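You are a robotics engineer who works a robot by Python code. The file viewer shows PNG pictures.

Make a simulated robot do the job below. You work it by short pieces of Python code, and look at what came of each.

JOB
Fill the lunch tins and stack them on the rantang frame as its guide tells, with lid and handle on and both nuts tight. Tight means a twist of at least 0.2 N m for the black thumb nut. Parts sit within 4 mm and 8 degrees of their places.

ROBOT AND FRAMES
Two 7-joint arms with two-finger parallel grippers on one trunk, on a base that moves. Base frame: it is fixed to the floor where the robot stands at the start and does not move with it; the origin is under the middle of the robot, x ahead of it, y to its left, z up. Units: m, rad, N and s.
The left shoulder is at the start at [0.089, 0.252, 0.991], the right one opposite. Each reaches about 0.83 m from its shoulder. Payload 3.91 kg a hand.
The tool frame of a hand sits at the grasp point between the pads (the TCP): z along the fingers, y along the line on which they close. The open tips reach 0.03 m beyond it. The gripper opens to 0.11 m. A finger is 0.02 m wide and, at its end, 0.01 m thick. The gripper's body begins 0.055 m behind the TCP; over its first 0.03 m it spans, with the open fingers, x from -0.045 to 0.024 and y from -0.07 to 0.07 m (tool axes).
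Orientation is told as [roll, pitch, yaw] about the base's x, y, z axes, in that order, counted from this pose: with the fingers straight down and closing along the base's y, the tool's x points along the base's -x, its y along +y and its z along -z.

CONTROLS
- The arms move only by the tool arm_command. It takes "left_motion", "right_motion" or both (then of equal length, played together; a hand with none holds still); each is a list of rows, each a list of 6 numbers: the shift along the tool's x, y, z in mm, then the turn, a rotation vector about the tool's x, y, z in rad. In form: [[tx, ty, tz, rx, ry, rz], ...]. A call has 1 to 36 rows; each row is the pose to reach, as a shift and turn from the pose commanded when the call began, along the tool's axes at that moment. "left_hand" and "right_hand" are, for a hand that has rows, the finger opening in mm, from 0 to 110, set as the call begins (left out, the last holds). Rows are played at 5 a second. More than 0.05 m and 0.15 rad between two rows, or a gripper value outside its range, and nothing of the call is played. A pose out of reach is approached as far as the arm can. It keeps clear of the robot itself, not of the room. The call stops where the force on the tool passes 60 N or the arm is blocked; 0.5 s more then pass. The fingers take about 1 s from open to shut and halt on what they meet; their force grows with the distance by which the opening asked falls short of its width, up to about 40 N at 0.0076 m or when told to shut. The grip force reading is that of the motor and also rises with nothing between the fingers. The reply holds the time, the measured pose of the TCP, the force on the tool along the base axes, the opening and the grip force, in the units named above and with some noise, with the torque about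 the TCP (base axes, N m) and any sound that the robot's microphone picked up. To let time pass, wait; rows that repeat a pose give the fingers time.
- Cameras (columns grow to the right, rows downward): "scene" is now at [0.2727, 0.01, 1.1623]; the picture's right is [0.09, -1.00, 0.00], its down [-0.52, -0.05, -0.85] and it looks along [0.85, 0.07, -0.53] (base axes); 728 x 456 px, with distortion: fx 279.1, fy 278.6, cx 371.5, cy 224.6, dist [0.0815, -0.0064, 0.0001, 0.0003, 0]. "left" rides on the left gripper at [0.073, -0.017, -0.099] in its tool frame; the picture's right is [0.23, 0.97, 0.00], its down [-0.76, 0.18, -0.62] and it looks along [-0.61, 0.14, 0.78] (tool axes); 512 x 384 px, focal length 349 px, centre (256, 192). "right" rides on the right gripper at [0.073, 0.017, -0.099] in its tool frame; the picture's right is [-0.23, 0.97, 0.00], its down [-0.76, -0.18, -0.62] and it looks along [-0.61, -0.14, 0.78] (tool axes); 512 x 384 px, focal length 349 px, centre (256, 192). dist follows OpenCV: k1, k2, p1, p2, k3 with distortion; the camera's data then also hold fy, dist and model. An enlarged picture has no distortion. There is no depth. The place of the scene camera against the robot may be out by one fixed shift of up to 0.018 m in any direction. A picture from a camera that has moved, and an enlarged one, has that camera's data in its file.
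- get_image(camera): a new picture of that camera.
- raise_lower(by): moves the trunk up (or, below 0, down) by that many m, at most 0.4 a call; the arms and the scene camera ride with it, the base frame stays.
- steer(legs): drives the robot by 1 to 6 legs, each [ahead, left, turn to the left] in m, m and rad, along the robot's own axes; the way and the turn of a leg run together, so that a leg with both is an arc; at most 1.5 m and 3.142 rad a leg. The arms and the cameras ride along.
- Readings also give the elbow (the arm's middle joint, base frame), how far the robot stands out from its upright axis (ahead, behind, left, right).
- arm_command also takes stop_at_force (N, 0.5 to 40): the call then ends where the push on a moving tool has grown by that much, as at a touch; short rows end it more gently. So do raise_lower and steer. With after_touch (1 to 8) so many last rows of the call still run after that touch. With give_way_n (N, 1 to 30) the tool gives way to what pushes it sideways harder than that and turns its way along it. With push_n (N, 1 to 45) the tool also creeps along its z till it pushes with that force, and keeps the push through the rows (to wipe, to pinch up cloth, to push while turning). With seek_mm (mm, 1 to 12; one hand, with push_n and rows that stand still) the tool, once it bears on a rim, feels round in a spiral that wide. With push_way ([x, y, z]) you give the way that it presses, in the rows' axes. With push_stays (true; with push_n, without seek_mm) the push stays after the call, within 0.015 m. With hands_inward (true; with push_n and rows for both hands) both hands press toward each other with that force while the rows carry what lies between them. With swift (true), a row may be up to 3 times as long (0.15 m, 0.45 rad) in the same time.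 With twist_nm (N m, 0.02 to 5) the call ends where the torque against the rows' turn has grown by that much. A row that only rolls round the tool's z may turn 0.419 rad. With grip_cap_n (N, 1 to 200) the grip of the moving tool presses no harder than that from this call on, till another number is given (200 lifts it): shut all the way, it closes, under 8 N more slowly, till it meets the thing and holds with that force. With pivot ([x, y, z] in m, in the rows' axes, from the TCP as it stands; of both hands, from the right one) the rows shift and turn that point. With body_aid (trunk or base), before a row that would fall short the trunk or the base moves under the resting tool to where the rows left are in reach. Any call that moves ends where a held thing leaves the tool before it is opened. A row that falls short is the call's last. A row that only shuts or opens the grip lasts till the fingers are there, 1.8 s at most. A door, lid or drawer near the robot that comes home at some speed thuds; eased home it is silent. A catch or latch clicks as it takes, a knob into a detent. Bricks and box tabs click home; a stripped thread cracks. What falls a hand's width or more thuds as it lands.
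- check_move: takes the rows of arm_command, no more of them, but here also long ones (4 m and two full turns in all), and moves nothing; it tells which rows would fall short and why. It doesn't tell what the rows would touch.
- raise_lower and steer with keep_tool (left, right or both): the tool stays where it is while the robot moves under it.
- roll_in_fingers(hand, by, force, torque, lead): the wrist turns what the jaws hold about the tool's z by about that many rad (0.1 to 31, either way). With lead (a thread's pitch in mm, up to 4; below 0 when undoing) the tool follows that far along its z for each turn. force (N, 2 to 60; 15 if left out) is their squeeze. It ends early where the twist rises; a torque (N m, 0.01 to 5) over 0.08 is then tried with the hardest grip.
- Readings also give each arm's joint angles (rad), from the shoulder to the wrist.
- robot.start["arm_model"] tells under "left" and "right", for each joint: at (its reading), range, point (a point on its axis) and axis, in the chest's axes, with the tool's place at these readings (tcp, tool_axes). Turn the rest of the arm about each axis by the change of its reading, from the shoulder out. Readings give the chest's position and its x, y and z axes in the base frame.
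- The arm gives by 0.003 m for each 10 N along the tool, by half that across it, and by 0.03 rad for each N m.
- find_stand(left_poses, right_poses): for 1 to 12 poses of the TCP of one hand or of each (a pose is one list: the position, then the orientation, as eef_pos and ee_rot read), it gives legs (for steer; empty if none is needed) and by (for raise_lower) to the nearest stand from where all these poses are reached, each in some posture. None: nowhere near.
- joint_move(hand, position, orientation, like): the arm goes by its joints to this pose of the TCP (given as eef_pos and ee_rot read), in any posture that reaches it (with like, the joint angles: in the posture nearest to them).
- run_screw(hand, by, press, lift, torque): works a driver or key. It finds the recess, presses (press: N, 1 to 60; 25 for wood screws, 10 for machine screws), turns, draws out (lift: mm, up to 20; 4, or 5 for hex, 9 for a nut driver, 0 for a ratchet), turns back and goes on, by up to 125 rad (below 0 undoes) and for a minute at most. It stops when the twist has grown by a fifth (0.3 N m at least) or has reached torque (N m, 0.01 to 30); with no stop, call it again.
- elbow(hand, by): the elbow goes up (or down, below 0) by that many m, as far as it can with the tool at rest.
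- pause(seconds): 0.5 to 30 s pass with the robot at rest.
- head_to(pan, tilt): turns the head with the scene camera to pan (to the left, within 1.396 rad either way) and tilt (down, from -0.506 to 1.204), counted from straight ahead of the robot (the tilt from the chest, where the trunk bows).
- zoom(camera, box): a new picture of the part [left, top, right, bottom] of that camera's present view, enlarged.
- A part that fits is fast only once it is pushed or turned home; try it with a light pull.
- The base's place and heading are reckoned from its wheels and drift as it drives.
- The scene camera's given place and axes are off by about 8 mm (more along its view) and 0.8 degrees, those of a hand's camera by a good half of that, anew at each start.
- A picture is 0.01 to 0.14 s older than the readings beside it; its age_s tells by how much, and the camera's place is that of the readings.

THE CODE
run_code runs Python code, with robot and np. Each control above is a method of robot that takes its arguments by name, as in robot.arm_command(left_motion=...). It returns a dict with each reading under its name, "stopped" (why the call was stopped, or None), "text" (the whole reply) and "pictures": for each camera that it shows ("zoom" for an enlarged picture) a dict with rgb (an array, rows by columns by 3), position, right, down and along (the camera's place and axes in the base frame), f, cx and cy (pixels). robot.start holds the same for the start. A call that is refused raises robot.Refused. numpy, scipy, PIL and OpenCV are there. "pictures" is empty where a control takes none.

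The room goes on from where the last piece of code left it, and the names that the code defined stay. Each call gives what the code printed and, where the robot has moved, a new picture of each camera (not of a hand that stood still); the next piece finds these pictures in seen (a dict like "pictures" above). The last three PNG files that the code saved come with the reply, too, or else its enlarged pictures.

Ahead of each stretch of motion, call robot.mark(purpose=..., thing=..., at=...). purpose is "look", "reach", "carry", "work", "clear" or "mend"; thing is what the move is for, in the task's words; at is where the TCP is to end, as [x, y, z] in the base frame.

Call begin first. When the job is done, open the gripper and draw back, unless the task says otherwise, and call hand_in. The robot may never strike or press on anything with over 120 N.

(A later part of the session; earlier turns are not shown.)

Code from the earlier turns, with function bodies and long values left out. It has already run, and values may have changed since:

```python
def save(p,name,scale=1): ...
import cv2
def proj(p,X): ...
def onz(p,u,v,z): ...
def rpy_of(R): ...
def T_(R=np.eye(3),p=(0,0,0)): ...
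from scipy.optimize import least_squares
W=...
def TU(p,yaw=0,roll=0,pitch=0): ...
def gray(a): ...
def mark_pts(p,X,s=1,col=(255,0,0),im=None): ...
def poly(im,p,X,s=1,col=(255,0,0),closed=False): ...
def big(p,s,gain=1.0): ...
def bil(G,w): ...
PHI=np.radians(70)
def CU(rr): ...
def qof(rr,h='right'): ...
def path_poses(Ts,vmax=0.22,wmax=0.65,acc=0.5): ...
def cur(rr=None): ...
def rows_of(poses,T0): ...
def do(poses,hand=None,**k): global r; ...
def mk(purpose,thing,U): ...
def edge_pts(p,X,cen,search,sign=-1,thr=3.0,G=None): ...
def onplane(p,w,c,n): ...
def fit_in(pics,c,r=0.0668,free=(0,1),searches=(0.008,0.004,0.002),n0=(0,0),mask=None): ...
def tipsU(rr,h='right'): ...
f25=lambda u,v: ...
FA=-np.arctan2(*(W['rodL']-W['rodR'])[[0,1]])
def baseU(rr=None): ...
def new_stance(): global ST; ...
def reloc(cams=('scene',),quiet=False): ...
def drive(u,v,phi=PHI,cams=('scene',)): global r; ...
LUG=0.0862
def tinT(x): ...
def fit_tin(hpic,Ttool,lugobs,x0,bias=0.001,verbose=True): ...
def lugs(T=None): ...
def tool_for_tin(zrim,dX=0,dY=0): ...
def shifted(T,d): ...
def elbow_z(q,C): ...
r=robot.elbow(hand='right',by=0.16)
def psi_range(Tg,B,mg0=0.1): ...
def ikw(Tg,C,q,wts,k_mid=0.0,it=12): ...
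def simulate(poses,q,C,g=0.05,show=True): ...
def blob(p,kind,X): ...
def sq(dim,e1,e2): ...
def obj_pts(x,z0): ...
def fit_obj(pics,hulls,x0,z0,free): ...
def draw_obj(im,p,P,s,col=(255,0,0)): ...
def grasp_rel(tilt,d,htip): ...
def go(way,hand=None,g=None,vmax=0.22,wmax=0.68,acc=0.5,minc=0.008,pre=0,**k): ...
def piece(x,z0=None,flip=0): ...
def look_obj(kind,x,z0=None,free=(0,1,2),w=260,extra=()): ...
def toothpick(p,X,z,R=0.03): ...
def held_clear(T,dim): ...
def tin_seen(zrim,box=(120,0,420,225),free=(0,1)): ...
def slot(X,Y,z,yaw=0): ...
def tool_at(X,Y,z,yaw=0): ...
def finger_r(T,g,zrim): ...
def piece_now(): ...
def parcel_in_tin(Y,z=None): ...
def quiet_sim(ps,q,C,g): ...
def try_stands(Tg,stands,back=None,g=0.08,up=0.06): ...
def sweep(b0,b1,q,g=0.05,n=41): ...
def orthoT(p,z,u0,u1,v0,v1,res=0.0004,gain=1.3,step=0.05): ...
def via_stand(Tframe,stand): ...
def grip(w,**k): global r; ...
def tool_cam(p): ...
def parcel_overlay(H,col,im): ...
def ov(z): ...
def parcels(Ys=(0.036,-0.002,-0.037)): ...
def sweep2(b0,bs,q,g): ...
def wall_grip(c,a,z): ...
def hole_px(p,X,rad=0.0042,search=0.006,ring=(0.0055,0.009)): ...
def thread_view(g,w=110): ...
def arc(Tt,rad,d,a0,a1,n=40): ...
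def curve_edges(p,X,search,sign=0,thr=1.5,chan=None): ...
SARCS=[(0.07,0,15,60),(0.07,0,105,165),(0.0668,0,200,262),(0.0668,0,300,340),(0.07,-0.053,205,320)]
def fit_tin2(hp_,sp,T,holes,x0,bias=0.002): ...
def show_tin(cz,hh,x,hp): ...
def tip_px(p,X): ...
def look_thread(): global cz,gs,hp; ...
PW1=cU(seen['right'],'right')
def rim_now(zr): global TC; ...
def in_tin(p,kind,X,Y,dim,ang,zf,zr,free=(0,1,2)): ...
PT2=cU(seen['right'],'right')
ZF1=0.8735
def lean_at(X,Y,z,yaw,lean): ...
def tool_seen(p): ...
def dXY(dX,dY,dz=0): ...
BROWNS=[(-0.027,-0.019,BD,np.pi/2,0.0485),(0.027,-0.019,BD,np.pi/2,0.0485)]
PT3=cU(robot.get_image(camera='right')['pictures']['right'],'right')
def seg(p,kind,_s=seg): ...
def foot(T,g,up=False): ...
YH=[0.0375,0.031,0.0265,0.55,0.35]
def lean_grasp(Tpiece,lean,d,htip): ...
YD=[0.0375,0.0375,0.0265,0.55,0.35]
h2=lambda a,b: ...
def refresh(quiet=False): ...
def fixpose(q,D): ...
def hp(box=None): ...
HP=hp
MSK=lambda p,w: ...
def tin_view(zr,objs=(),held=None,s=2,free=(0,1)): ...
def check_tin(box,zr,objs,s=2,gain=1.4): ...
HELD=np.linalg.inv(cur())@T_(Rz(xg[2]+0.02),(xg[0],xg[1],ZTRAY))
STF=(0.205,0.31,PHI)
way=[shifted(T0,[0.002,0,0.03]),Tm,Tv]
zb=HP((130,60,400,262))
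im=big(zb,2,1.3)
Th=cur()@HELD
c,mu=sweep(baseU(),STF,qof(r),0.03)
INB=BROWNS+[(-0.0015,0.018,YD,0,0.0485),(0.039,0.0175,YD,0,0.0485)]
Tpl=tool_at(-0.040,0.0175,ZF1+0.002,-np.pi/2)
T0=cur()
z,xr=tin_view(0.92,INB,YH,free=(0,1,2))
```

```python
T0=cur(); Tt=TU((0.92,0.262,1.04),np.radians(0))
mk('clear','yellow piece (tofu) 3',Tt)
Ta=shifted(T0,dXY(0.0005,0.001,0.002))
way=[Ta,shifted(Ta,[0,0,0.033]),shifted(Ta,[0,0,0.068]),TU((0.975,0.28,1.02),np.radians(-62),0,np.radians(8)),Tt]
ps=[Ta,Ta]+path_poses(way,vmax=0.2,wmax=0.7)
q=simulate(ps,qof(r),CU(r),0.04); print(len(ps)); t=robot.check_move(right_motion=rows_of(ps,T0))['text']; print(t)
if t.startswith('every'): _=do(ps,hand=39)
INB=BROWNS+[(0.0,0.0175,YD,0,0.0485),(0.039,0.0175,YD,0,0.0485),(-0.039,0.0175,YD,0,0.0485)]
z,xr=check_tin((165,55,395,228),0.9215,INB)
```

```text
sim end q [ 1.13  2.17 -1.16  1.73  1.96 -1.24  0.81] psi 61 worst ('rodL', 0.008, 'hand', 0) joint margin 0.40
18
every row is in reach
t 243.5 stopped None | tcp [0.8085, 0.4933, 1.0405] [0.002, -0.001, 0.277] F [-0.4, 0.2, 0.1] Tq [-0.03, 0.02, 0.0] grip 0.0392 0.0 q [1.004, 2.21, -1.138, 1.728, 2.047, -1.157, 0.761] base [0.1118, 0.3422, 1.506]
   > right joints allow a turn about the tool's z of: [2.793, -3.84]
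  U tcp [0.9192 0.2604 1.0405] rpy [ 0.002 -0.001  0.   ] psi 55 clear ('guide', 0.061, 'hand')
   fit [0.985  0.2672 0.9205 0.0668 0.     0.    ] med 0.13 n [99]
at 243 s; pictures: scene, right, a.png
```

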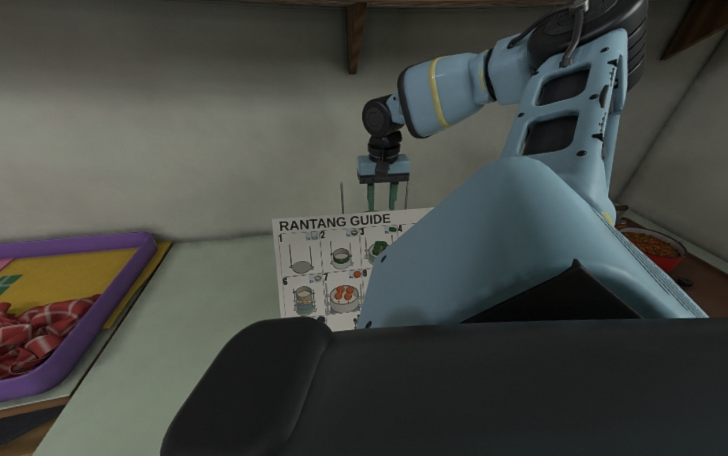

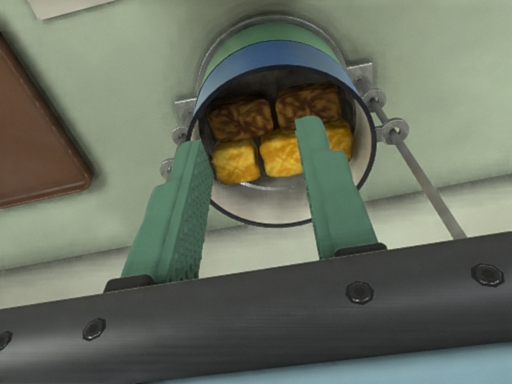

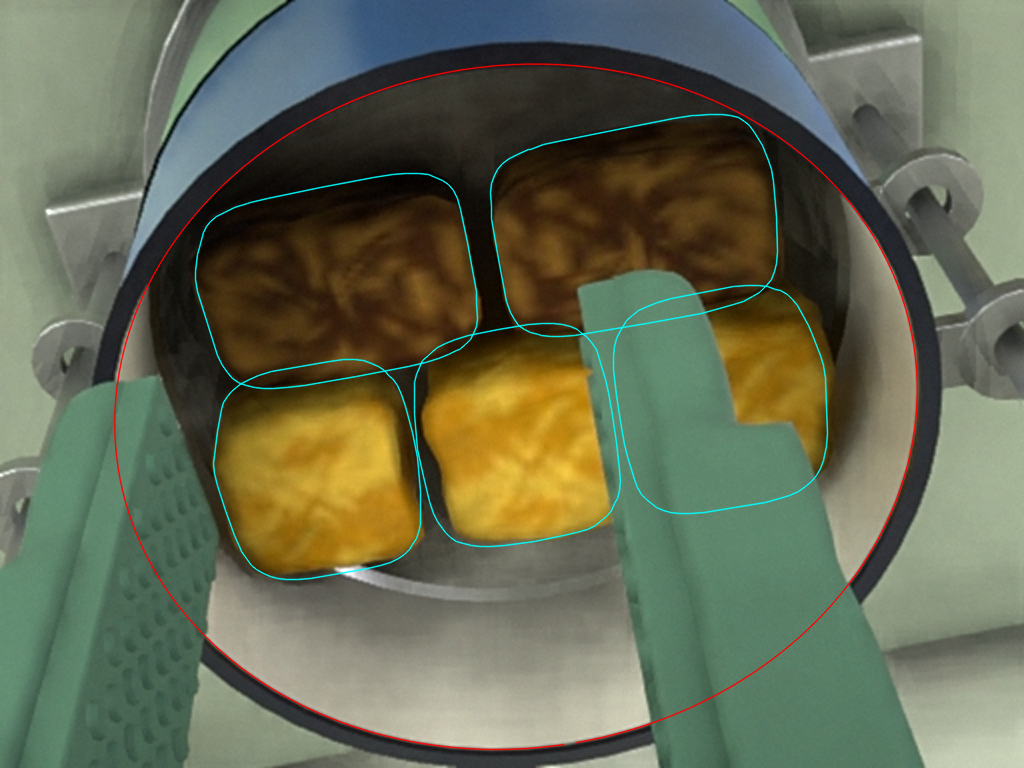

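```python
print(SARCS,LUG)
Tw=TU((0.9125,-0.170,0.872),0.03)
try_stands(Tw,[(-0.15,70),(-0.08,70),(0.0,70),(0.05,66),(0.1,62),(0.15,60)],g=0.03)
```

```text
[(0.07, 0, 15, 60), (0.07, 0, 105, 165), (0.0668, 0, 200, 262), (0.0668, 0, 300, 340), (0.07, -0.053, 205, 320)] 0.0862
-0.15 70 rows 7 psi 47 -> 58 True margin 0.36 0.37 clear 0.066 q4 1.71 from [ 0.92 -0.2 ]
-0.08 70 rows 7 psi 43 -> 59 True margin 0.34 0.35 clear 0.067 q4 1.70 from [ 0.92 -0.13]
0.0 70 rows 8 psi 42 -> 58 True margin 0.26 0.26 clear 0.064 q4 1.63 from [ 0.92 -0.05]
0.05 66 rows 8 psi 42 -> 58 True margin 0.29 0.29 clear 0.067 q4 1.56 from [ 0.92 -0.05]
0.1 62 rows 8 psi 43 -> 58 True margin 0.32 0.32 clear 0.073 q4 1.48 from [ 0.91 -0.05]
0.15 60 rows 9 psi 44 -> 58 True margin 0.32 0.32 clear 0.076 q4 1.38 from [ 0.9  -0.02]
at 243 s; pictures: none, as the robot has not moved
```

```python
st=(0.21,-0.05,np.radians(66)); sweep(baseU(),st,qof(r),0.04)
mk('reach','white tin',Tw)
gs=drive(*st)
PW2=HP(); x,rg,_=fit_in([PW2],[0.9125,-0.238,0.863],free=(0,1),mask=MSK)
im=big(PW2,2,1.2); poly(im,PW2,rg,2); save(im,'a.png')
```

```text
sweep worst ('rodR', 0.045, 'hand') [0.924 0.15  1.042] max base u 0.212 tool end [ 0.918 -0.148  1.042]
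leg [-0.3292 -0.1341 -0.0774]
t 246.4 stopped None | tcp [0.9161, 0.0905, 1.0408] [0.003, 0.002, 0.191] F [-0.1, 0.3, 0.6] Tq [0.03, -0.03, -0.02] grip 0.0392 0.0 q [1.002, 2.208, -1.138, 1.726, 2.047, -1.159, 0.761] base [0.2085, -0.0012, 1.413]
scene S124 card matches 100
rms 0.46 n 100 bad []
('st', 21) [ 6.2  8.7 27.8] +- [0.6 0.6 1. ]
  base [ 0.209  -0.0507  1.1408]
  U tcp [ 0.9152 -0.1527  1.0408] rpy [ 0.003  0.002 -0.081] psi 55 clear ('shelf', 0.068, 'fore')
   fit [ 0.9143 -0.2381  0.863   0.0668  0.      0.    ] med 0.2 n [99]
at 246 s; pictures: scene, right, left, a.png
```

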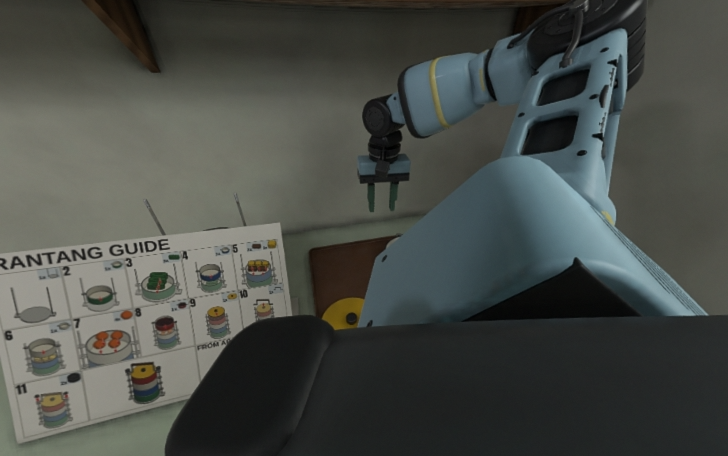

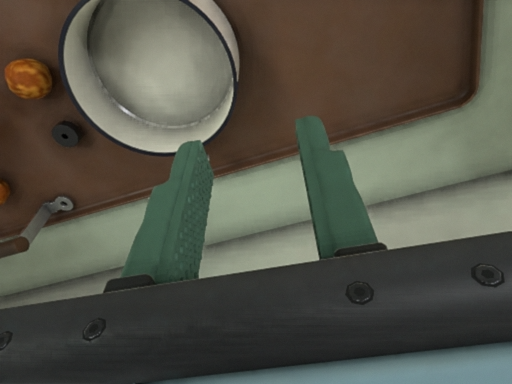

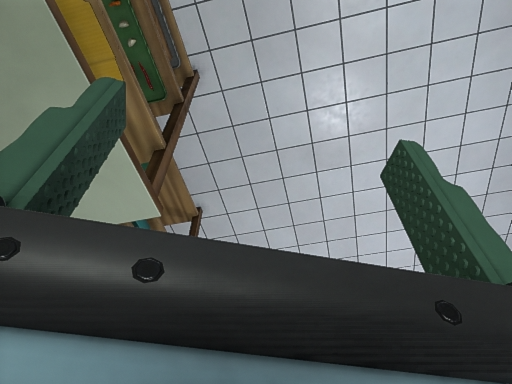

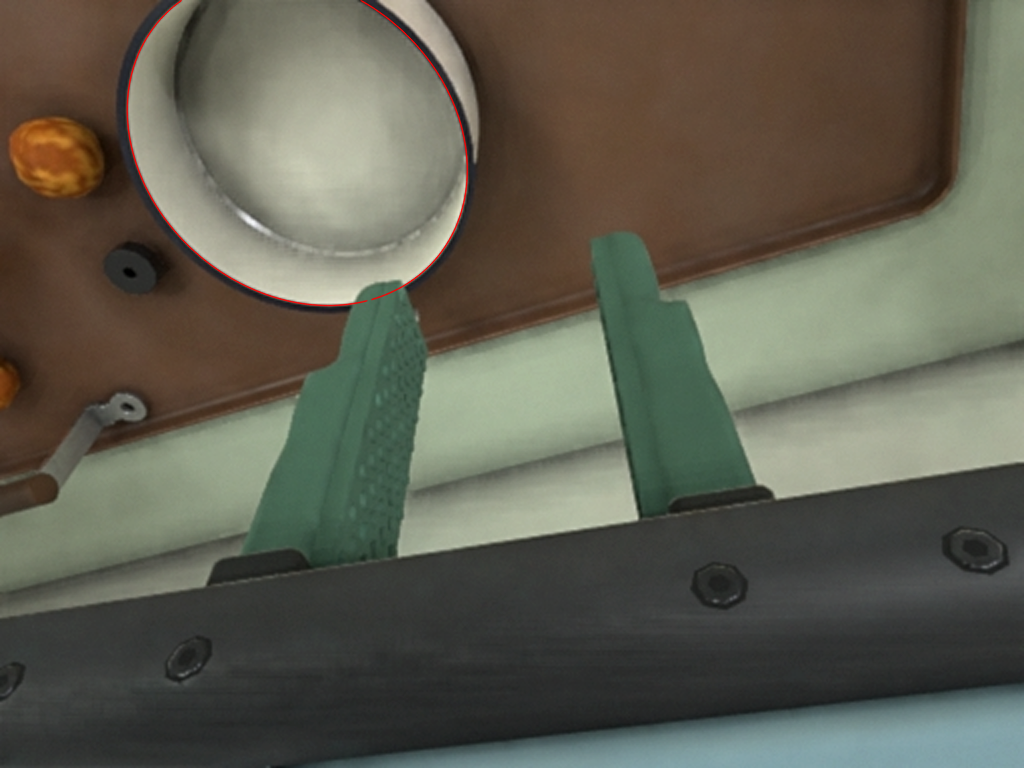

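```python
for P_,c in((PW1,(0.9143,-0.2401)),(PT2,(0.9129,-0.2348)),(PT3,(0.9143,-0.238))):
    x,_,_=fit_in([P_],[*c,0.863],free=(0,1)); out=[]
    for s in(-1,1):
        X=np.array([x[0]+s*0.0862*np.cos(0.03),x[1]+s*0.0862*np.sin(0.03),0.8535]); w=proj(P_,X)
        if 5<w[0]<507 and 5<w[1]<260:
            w=hole_px(P_,X,search=0.01); Xh=onz(P_,*w,0.8535); out.append(Xh); d=s*(Xh[:2]-x[:2]); print('   lug',s,w.round(1),Xh,'ang %.3f r %.4f'%(np.arctan2(d[1],d[0]),np.linalg.norm(d)))
    if len(out)==2: d=out[1]-out[0]; print('  line %.3f len %.4f'%(np.arctan2(d[1],d[0]),np.linalg.norm(d)))
```

```text
fit [ 0.9143 -0.2401  0.863   0.0668  0.      0.    ] med 0.27 n [147]
   lug -1 [326.7  58.5] [ 0.8278 -0.2429  0.8535] ang 0.032 r 0.0865
   lug 1 [165.1 161.9] [ 1.0004 -0.2364  0.8535] ang 0.043 r 0.0862
  line 0.037 len 0.1727
   fit [ 0.9129 -0.2348  0.863   0.0668  0.      0.    ] med 0.27 n [159]
   lug -1 [477.8 105.3] [ 0.826  -0.2377  0.8535] ang 0.034 r 0.0869
   lug 1 [400.2 235.7] [ 0.9902 -0.243   0.8535] ang -0.105 r 0.0778
  line -0.032 len 0.1643
   fit [ 0.915  -0.2381  0.863   0.0668  0.      0.    ] med 0.02 n [80]
   lug 1 [387.9  69. ] [ 1.0005 -0.2345  0.8535] ang 0.042 r 0.0855
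at 246 s; pictures: none, as the robot has not moved
```

```python
aW=0.038; cW=np.array([0.9143,-0.2381])
Tw=wall_grip(cW,aW-np.pi/2,0.872); print(Tw[:3,3],rpy_of(Tw[:3,:3]))
mk('reach','white tin',Tw)
_=go([shifted(Tw,[0,0,0.09]),shifted(Tw,[0,0,0.033])],hand=28,grip_cap_n=200)
P_=HP(); x,rg,_=fit_in([P_],[*cW,0.863],free=(0,1,2),mask=MSK)
im=big(P_,2,1.2); poly(im,P_,rg,2); mark_pts(P_,[[x[0]+s*0.0862*np.cos(aW),x[1]+s*0.0862*np.sin(aW),x[2]-0.0095] for s in(-1,1)],2,im=im); save(im,'a.png')
print(np.linalg.inv(cur())@np.r_[x[:3],1])
```

```text
[ 0.9117 -0.1699  0.872 ] [0.    0.    0.038]
 plan 6 rows, worst ('shelf', 0.073, 'fore') psi 48 
t 247.9 stopped None | tcp [0.9165, 0.0734, 0.9039] [0.0, -0.002, 0.308] F [-0.6, 0.0, 0.9] Tq [0.02, 0.02, -0.03] grip 0.028 0.0 q [1.011, 2.023, -1.436, 1.693, 1.936, -0.841, 0.667] base [0.2085, -0.0014, 1.413]
   > right joints allow a turn about the tool's z of: [2.967, -3.665]
  U tcp [ 0.911  -0.1693  0.9039] rpy [ 0.    -0.002  0.036] psi 46 clear ('shelf', 0.141, 'fore')
   fit [ 0.9134 -0.2394  0.8622  0.0668  0.      0.    ] med 0.14 n [74]
[ 0.0002 -0.0702  0.0417  1.    ]
at 248 s; pictures: scene, right, a.png
```

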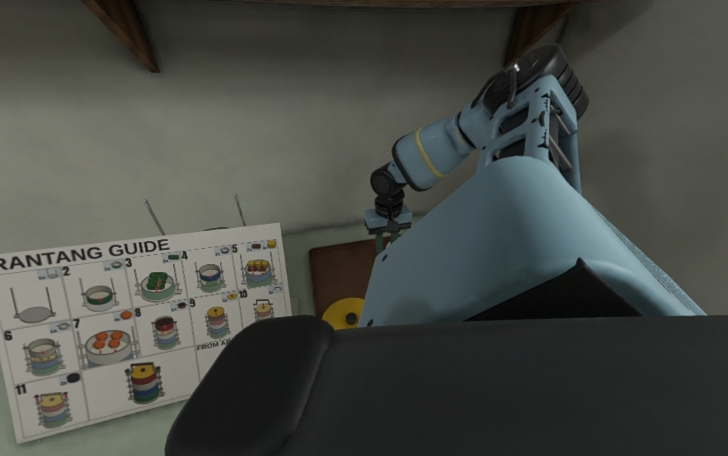

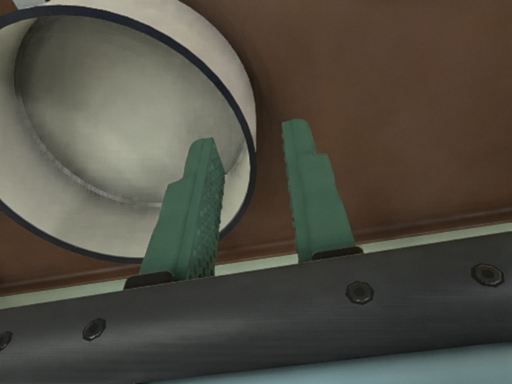

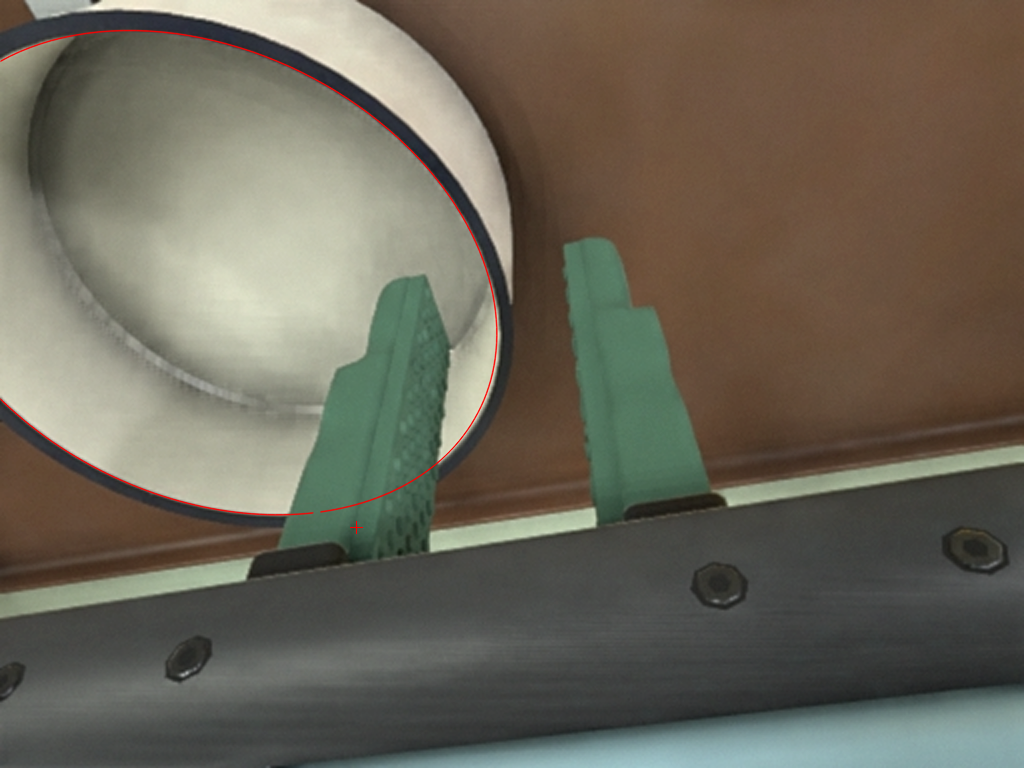

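```python
T0=cur(); Tg=T0@T_(p=(0.0002,-0.0017,0.0322))
_=go([T0@T_(p=(0.0002,-0.0017,0.015)),Tg],vmax=0.1,g=0.028)
P_=HP(); x,rg,_=fit_in([P_],[*x[:2],0.8622],free=(0,1,2),mask=MSK); d=np.linalg.inv(cur())@np.r_[x[:3],1]; print(d)
if abs(d[1]+0.0684)<0.0025: grip(0,grip_cap_n=200)
```

```text
plan 3 rows, worst ('shelf', 0.143, 'fore') psi 43 
t 248.9 stopped None | tcp [0.9189, 0.0698, 0.8725] [0.001, -0.003, 0.309] F [0.3, 1.2, 0.4] Tq [-0.05, -0.02, 0.01] grip 0.028 0.0 q [1.0, 1.963, -1.491, 1.656, 1.929, -0.775, 0.663] base [0.2085, -0.0014, 1.413]
   > right joints allow a turn about the tool's z of: [2.967, -3.665]
  U tcp [ 0.9124 -0.1734  0.8725] rpy [ 0.001 -0.003  0.037] psi 43 clear ('shelf', 0.149, 'fore')
   fit [ 0.9149 -0.2417  0.861   0.0668  0.      0.    ] med 0.06 n [33]
[-0.     -0.0684  0.0114  1.    ]
t 249.4 stopped None | tcp [0.9188, 0.0697, 0.8724] [0.001, -0.003, 0.306] F [-0.1, -0.4, -0.3] Tq [0.01, -0.03, -0.01] grip 0.0046 39.7 q [1.0, 1.963, -1.491, 1.656, 1.929, -0.773, 0.663] base [0.2085, -0.0014, 1.413]
   > right joints allow a turn about the tool's z of: [2.967, -3.665]
at 249 s; pictures: scene, right
```

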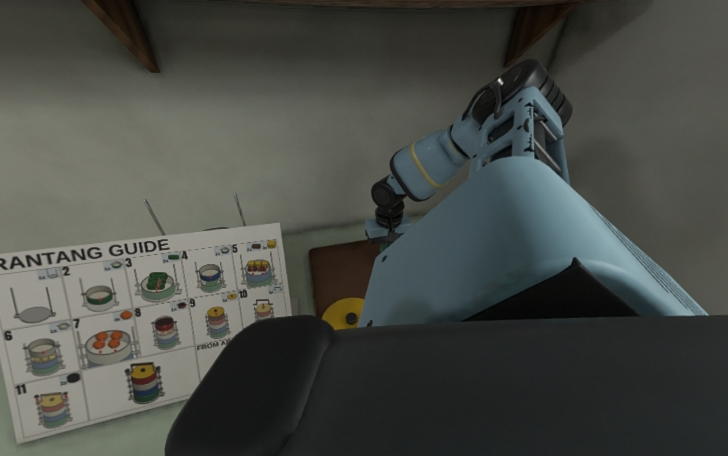

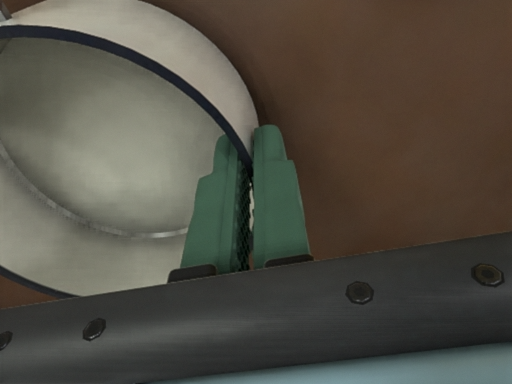

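```python
TIN=tinT(np.array([0.0,-0.0684,0.0100,0,0,0.0])); print(TIN)
TRt=TU((0.845,0.267,1.15),FA+np.pi/2); STF=(0.208,0.303,PHI)
T0=cur(); Tv=via_stand(TRt,STF)
way=[shifted(T0,[0,0,0.04]),TU((0.895,-0.16,0.99),np.radians(30)),Tv]
ps=path_poses([T0]+way,wmax=0.7); q=simulate(ps,qof(r),CU(r),0.005); sweep(baseU(),STF,q,0.005)
mk('carry','white tin',tool_for_tin(0.9212+0.055))
_=go(way,g=0.005,wmax=0.7)
```

```text
[[ 1.      0.      0.      0.    ]
 [ 0.     -1.      0.     -0.0684]
 [ 0.      0.     -1.      0.01  ]
 [ 0.      0.      0.      1.    ]]
 sim end q [ 1.33  2.31 -0.93  1.94  1.99 -1.58 -0.56] psi 77 worst ('shelf', 0.027, 'wrist', 13) joint margin 0.26
 sweep worst ('shelf', 0.021, 'wrist') [0.848 0.041 1.15 ] max base u 0.212 tool end [0.847 0.264 1.15 ]
 plan 14 rows, worst ('shelf', 0.027, 'wrist') psi 77 
t 252.7 stopped None | tcp [0.8385, 0.0852, 1.1504] [0.003, 0.003, 1.741] F [-0.5, 0.0, -2.0] Tq [0.0, 0.08, 0.01] grip 0.0045 39.9 q [1.232, 2.354, -0.918, 1.937, 2.051, -1.51, -0.597] base [0.2085, -0.0014, 1.413]
   > right joints allow a turn about the tool's z of: [3.84, -2.443]
  U tcp [ 0.8391 -0.1369  1.1504] rpy [0.003 0.003 1.469] psi 71 clear ('shelf', 0.026, 'wrist')
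at 253 s; pictures: scene, right
```

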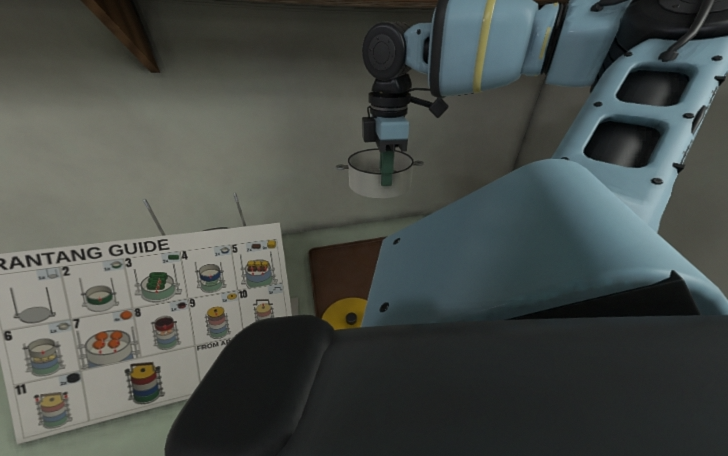

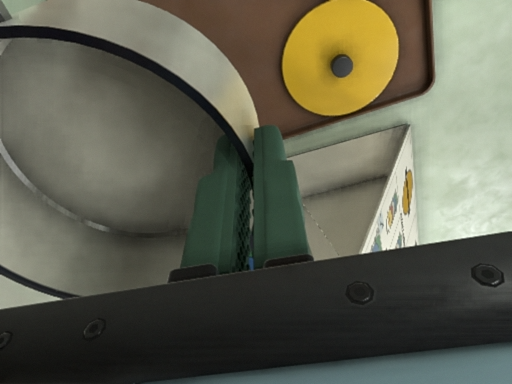

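```python
PLID=HP((260,0,440,135))
c,mu=sweep(baseU(),STF,qof(r),0.005)
if c>0.015: gs=drive(*STF)
cz=thread_view(gs['scene'],110); L=lugs(); holes=[hole_px(cz,X) for X in L]
im=big(cz,2,1.5); mark_pts(cz,L,2,im=im); mark_pts(cz,[W['rodL'],W['rodR']],2,im=im)
for h_ in holes: cv2.drawMarker(im,tuple(((h_+.5)*2-.5).round().astype(int)),(255,255,0),cv2.MARKER_TILTED_CROSS,10,1)
save(im,'a.png')
```

```text
sweep worst ('shelf', 0.02, 'wrist') [0.848 0.062 1.152] max base u 0.212 tool end [0.846 0.265 1.152]
leg [0.3271 0.1354 0.081 ]
t 255.4 stopped None | tcp [0.7372, 0.4797, 1.1501] [0.004, 0.003, 1.819] F [0.4, 0.5, -2.0] Tq [0.0, 0.09, 0.0] grip 0.0045 40.1 q [1.23, 2.353, -0.916, 1.936, 2.051, -1.51, -0.597] base [0.1119, 0.3426, 1.497]
scene S125 card matches 45
rms 0.6 n 45 bad []
('st', 22) [ 3.6  8.2 28.1] +- [1.1 1.1 1.5]
  base [0.2056 0.3067 1.2251]
  U tcp [0.8448 0.2708 1.1501] rpy [0.004 0.003 1.547] psi 71 clear ('shelf', 0.024, 'wrist')
at 255 s; pictures: scene, right, left, a.png
```

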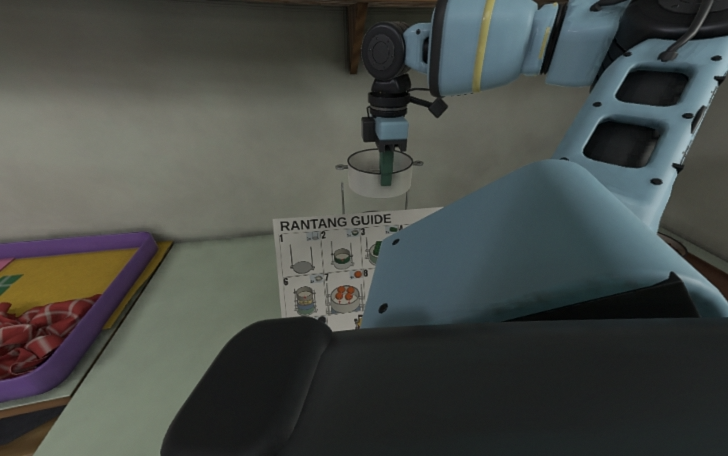

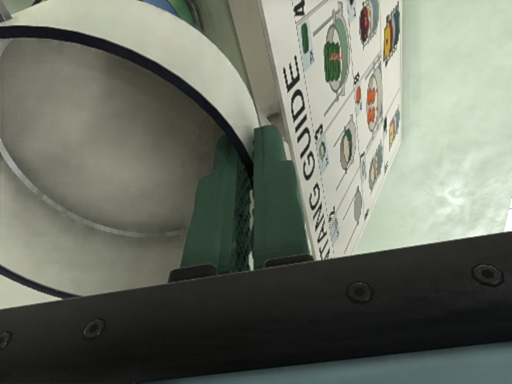

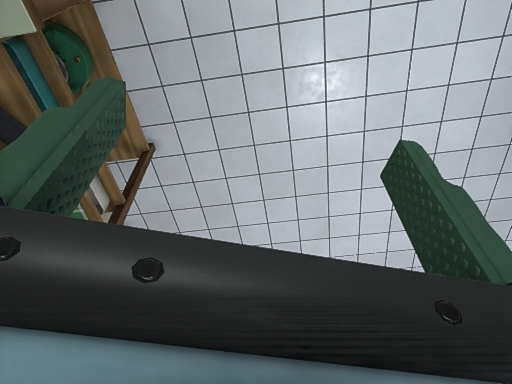

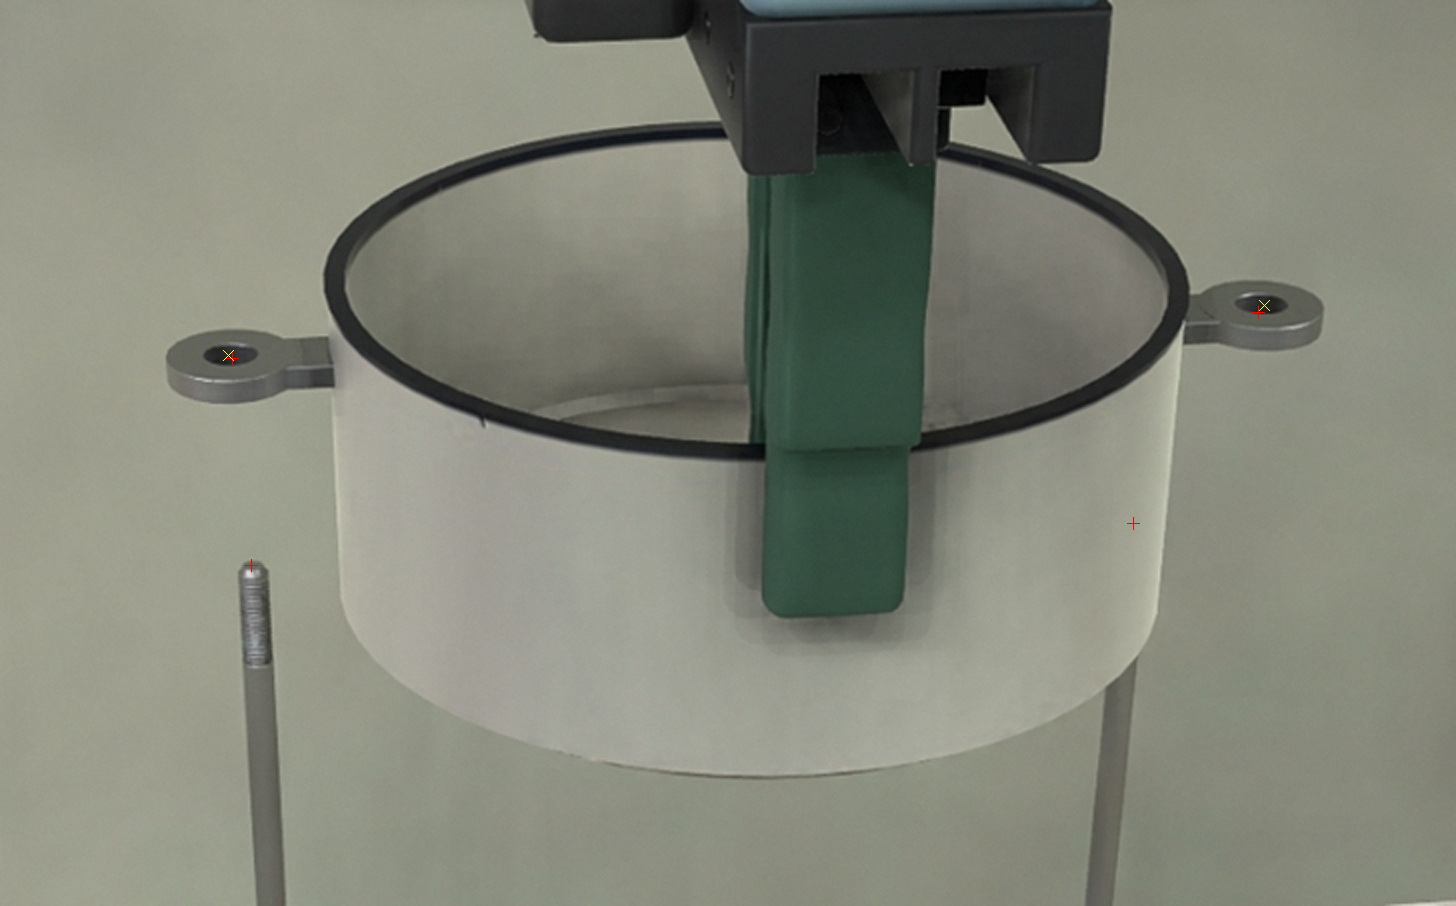

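```python
holes=[np.array(h2(1259.5,304)),np.array(h2(231,354))]
hh=HP()
xT=fit_tin2(hh,cz,cur(),holes,np.array([0.0,-0.0684,0.0100,0,0,0.0,0.0095]))
show_tin(cz,hh,xT,holes)
```

```text
tin [  0.1 -68.8  11.3  26.8  21.9  38.2   9.1   0.5   0.7   1.5] 
  sd [0.2 0.2 0.3 2.  1.9 5.9 0.2 0.8 0.3 0.4] cost 11.5 [33, 18, 35, 20, 30, 33, 36, 15, 4]
at 255 s; pictures: a.png, b.png
```

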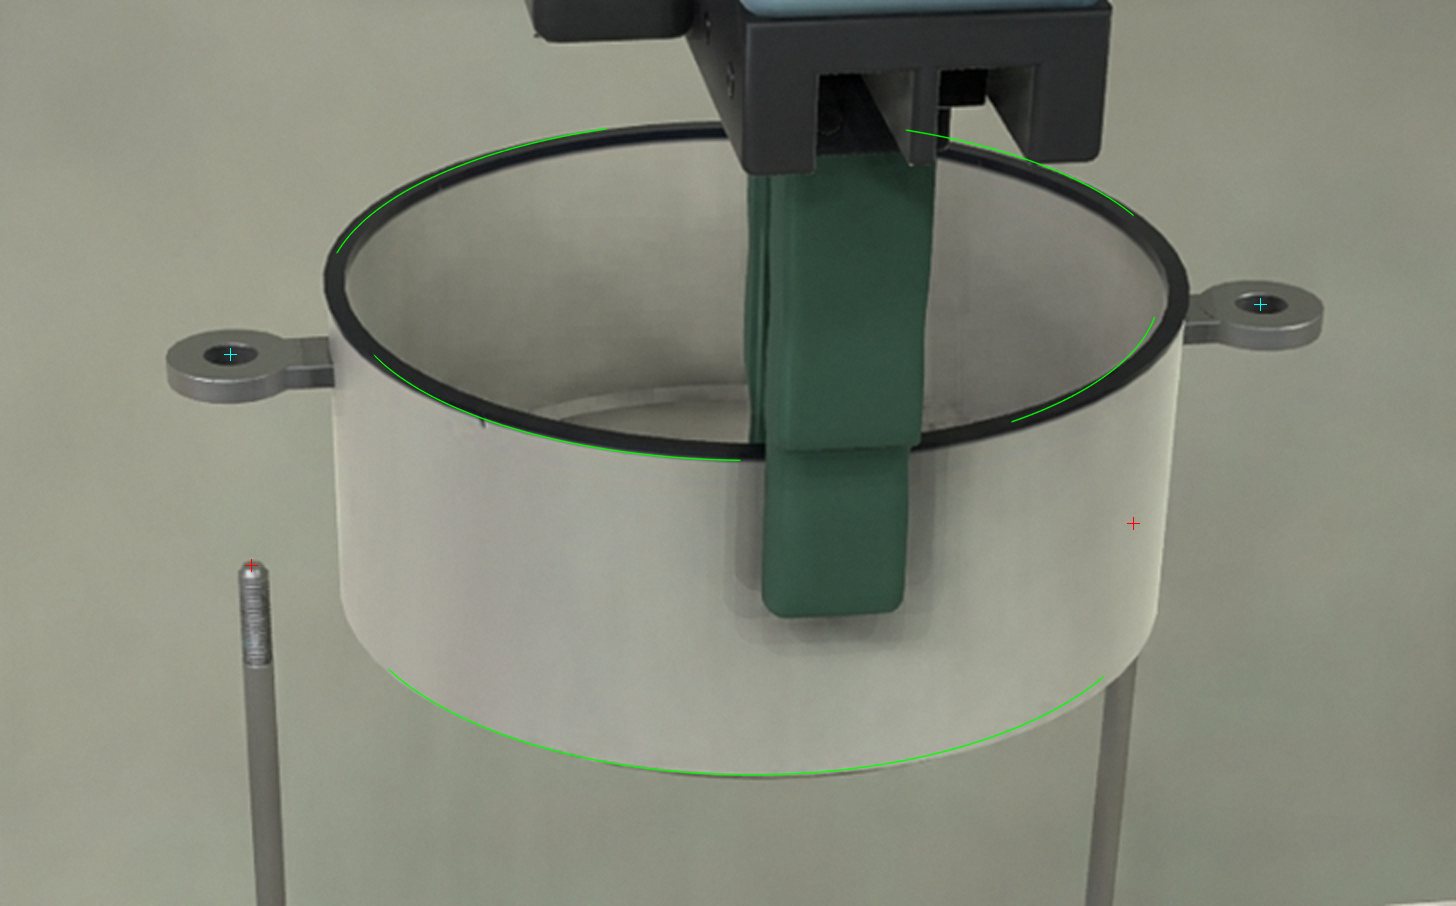

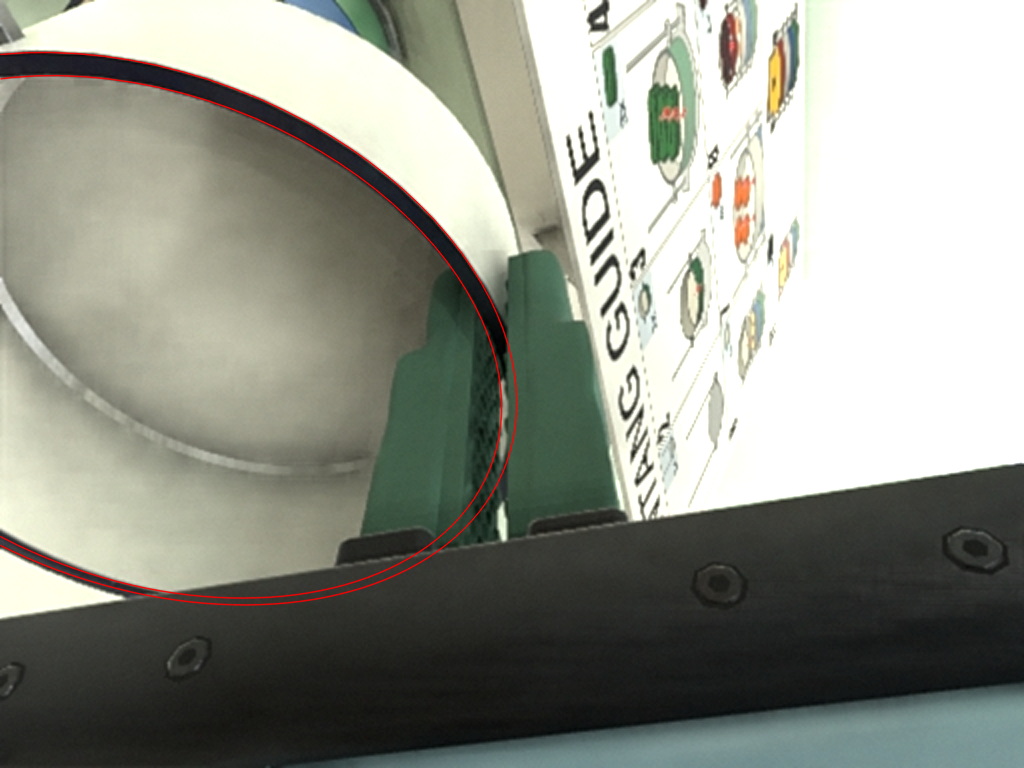

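```python
def signed_edges(p,X,cen,search,sign,thr=2.0):
    G=cv2.GaussianBlur(gray(p['rgb']).astype(np.float32),(0,0),0.8)
    w=proj(p,X); t=np.gradient(w,axis=0); n=np.c_[t[:,1],-t[:,0]]; n/=np.linalg.norm(n,axis=1)[:,None]; n*=np.sign(np.sum(n*(w-proj(p,cen)),1))[:,None]
    s=np.arange(-search,search+.01,.25); pts=w[:,None]+s[None,:,None]*n[:,None]; H_,W_=G.shape; out=[]
    v=bil(G,pts)
    for i in range(len(w)):
        if pts[i].min()<1 or pts[i,:,0].max()>W_-2 or pts[i,:,1].max()>H_-2: continue
        g=sign*np.gradient(v[i])*4; j=np.argmax(g)
        if 2<j<len(s)-3 and g[j]>thr: out.append((i,w[i]+s[j]*n[i],n[i]))
    return out
SA=[((0.07,0,15,55),1),((0.07,0,110,175),1),((0.0668,0,185,255),-1),((0.0668,0,295,355),-1),((0.07,0,-10,10),1),((0.07,0,175,195),1)]
HA=[((0.0668,0,-75,10),-1),((0.07,0,-75,0),1),((0.0668,0,150,185),-1),((0.07,0,150,185),1)]
def fit_tin3(hp_,sp,T,holes,x0,bias=0.002,HA=HA,SA=SA):
    x=np.r_[x0[:7],np.zeros(3)]
    for se in(0.003,0.0015,0.0008):
        Tt=T@tinT(x); Ts=shifted(Tt,x[7:10]); E=[]
        for a,sg in SA: E.append((sp,1,a,signed_edges(sp,arc(Ts,*a),Ts[:3,3],max(2,se*sp['f']/0.65),sg)))
        for a,sg in HA: E.append((hp_,0,a,signed_edges(hp_,arc(Tt,*a),Tt[:3,3],max(2,min(se,0.002)*hp_['f']/0.14),sg)))
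        def f(y):
            Tt=T@tinT(y); Ts=shifted(Tt,y[7:10]); o=[[(y[6]-0.0095)/0.0007,(abs(y[1])-0.0684)/0.0006],y[3:5]/0.04,y[7:10]/bias]
            for p,k,a,ed in E:
                if not ed: continue
                w=proj(p,arc(Ts if k else Tt,*a)); e=np.array([(w[i]-q)@n for i,q,n in ed])/(0.6 if k else 1.0); o.append(e/np.sqrt(1+e**2/4)*np.sqrt(4/len(ed)))
            L=np.array([(Ts@[s*LUG,0,-y[6],1])[:3] for s in(1,-1)]); o.append((proj(sp,L)-np.array(holes)).ravel()/0.5)
            return np.concatenate(o)
        s=least_squares(f,x,x_scale=0.001); x=s.x
    sd=np.sqrt(np.diag(np.linalg.inv(s.jac.T@s.jac))); print('tin',(x*1000).round(1),'\n  sd',(sd*1000).round(1),'cost',round(s.cost,1),[len(e[3]) for e in E]); return x
xT=fit_tin3(hh,cz,cur(),holes,np.array([0.0,-0.0684,0.0100,0,0,0.0,0.0095]))
xS=fit_tin3(hh,cz,cur(),holes,xT,HA=[])
show_tin(cz,hh,xT,holes)
```

```text
tin [ -0.7 -68.8  13.2   3.1   3.7  -5.3  10.1  -3.6  -0.1   6.2] 
  sd [0.3 0.3 0.5 1.7 1.3 4.3 0.1 0.7 0.3 0.5] cost 22.8 [35, 38, 40, 39, 39, 17, 27, 34, 3, 0]
tin [ -0.2 -68.1   6.8 -54.1  -6.3 -29.2   9.9  -3.3   0.1   0. ] 
  sd [2.  0.6 2.  2.1 1.8 5.3 0.2 0.8 2.  2. ] cost 14.8 [12, 8, 2, 16, 22, 0]
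at 255 s; pictures: a.png, b.png
```

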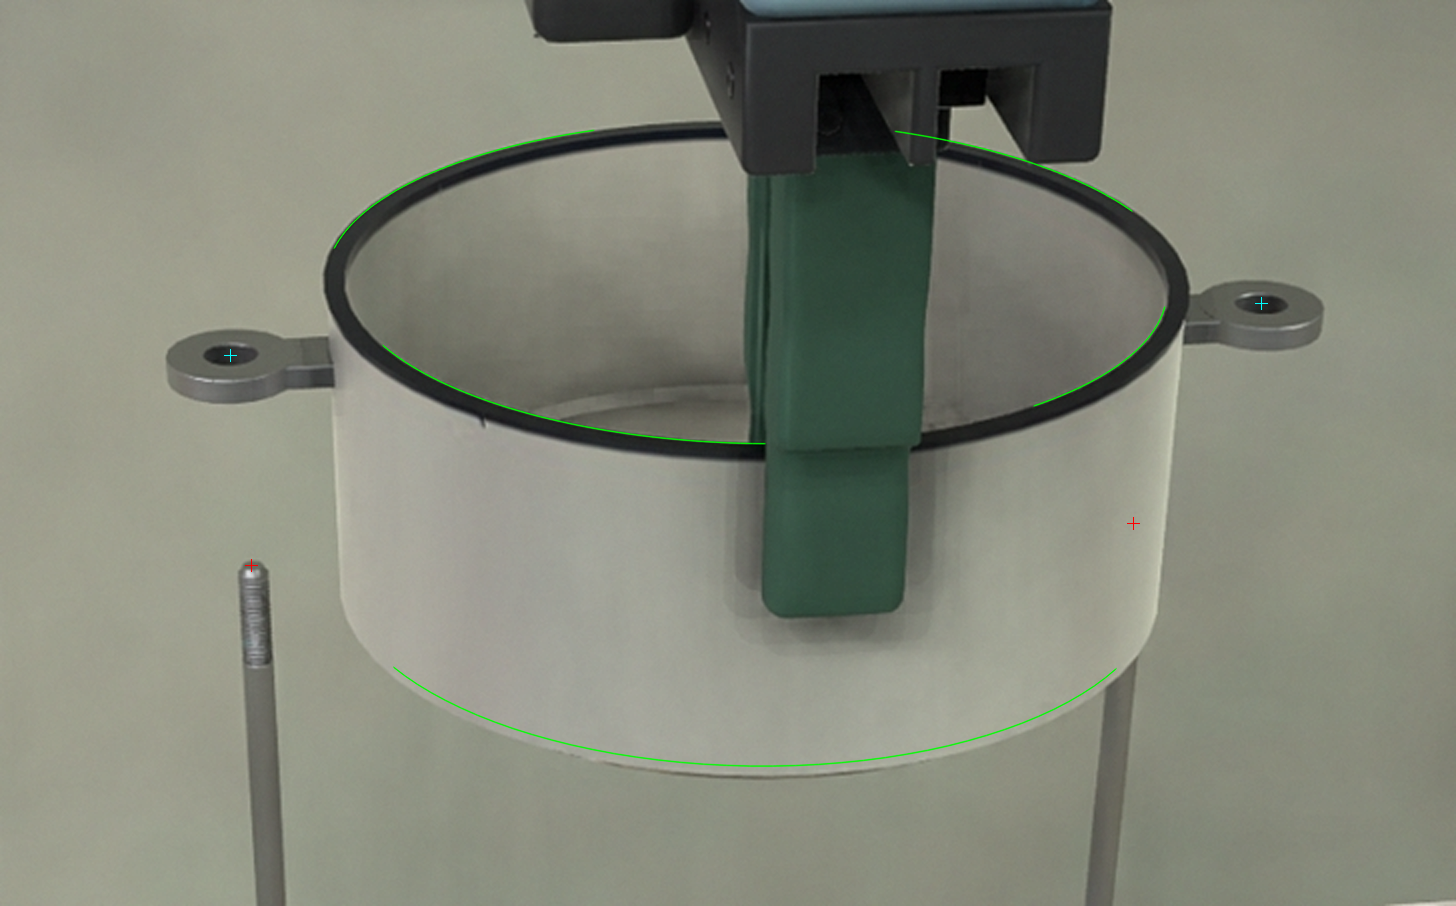

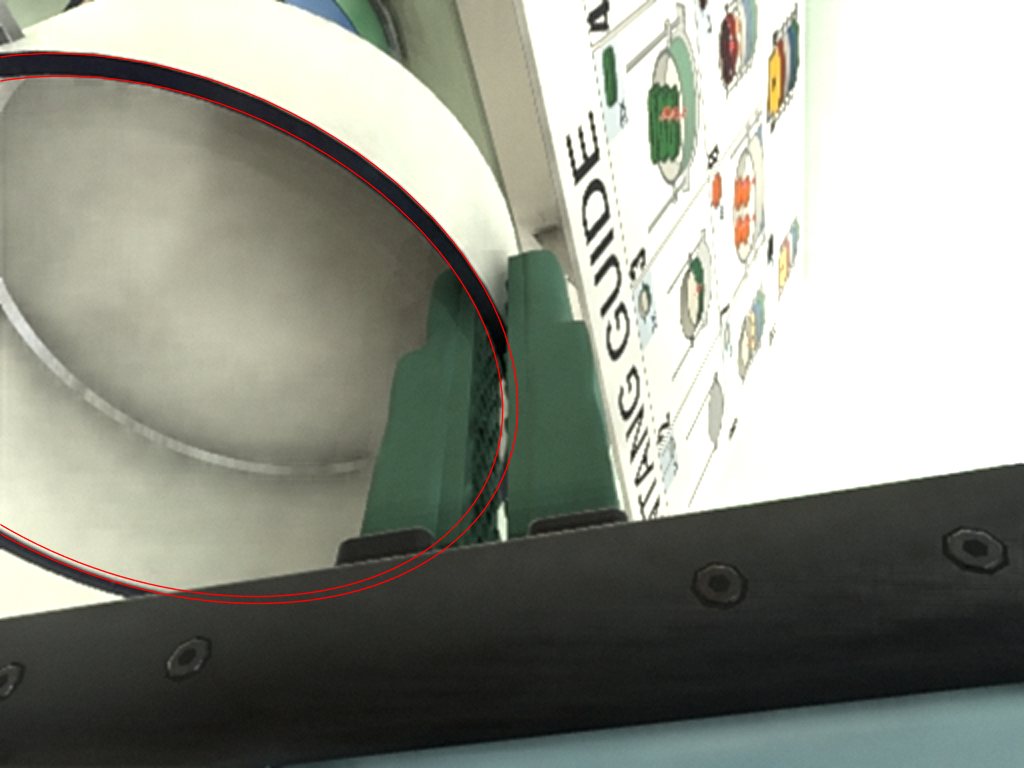

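```python
TIN=tinT(np.array([0.0,-0.0686,0.0113,0.003,0.003,-0.003])); LD=0.0098
Th=tool_for_tin(1.0567+0.009+LD,dX=0.001); print(Th[:3,3],rpy_of(Th[:3,:3]))
T0=cur()
way=[shifted(Th,[-0.022,0,0.042]),shifted(Th,[-0.002,0,0.02]),Th]
ps=path_poses([T0]+way,vmax=0.14)
for T in ps:
    Tt=T@TIN; L=lugs(T); print(T[:3,3].round(3),'tin bottom %.3f'%(Tt[2,3]-0.058),'wall-rod gap %.4f %.4f'%tuple(np.linalg.norm(Tt[:2,3]-W[k][:2])-0.07-0.003 for k in('rodL','rodR')),'front-guide %.3f'%(Tt[0,3]-0.07-0.831))
_=go(way,vmax=0.14,g=0.005)
look_thread()
```

```text
[0.917  0.2655 1.087 ] [ 0.003  -0.003   1.5423]
[0.855 0.269 1.148] tin bottom 1.078 wall-rod gap 0.0321 0.0343 front-guide 0.023
[0.881 0.266 1.138] tin bottom 1.068 wall-rod gap 0.0217 0.0195 front-guide 0.048
[0.905 0.266 1.122] tin bottom 1.052 wall-rod gap 0.0154 0.0128 front-guide 0.072
[0.916 0.266 1.098] tin bottom 1.028 wall-rod gap 0.0142 0.0122 front-guide 0.084
[0.917 0.266 1.087] tin bottom 1.017 wall-rod gap 0.0142 0.0122 front-guide 0.085
 plan 5 rows, worst ('shelf', 0.017, 'wrist') psi 72 
t 256.7 stopped None | tcp [0.8083, 0.494, 1.0875] [0.002, -0.002, 1.815] F [0.7, -0.7, -0.9] Tq [-0.04, 0.08, -0.01] grip 0.0046 39.6 q [1.203, 2.183, -1.063, 1.712, 1.951, -1.405, -0.717] base [0.1119, 0.3428, 1.497]
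   > right joints allow a turn about the tool's z of: [4.189, -2.269]
  U tcp [0.9171 0.2655 1.0875] rpy [ 0.002 -0.002  1.543] psi 69 clear ('shelf', 0.044, 'fore')
scene S126 card matches 45
rms 0.57 n 90 bad []
('st', 22) [ 3.5  8.2 27.9] +- [0.8 0.8 1.1]
  base [0.2057 0.3069 1.2249]
rodR hole - rod, at model height: [ 3.8 -2.9  9.6] | at rod depth: [ 0.  -1.7 11.5] | model [ 0.1 -1.   9.6]
rodL hole - rod, at model height: [ 3.9 -1.1  9.6] | at rod depth: [ 0.  -0.9 11.4] | model [-0.  -1.1  9.6]
spacing px holes 489.5 model 486.6
at 257 s; pictures: scene, right, a.png
```

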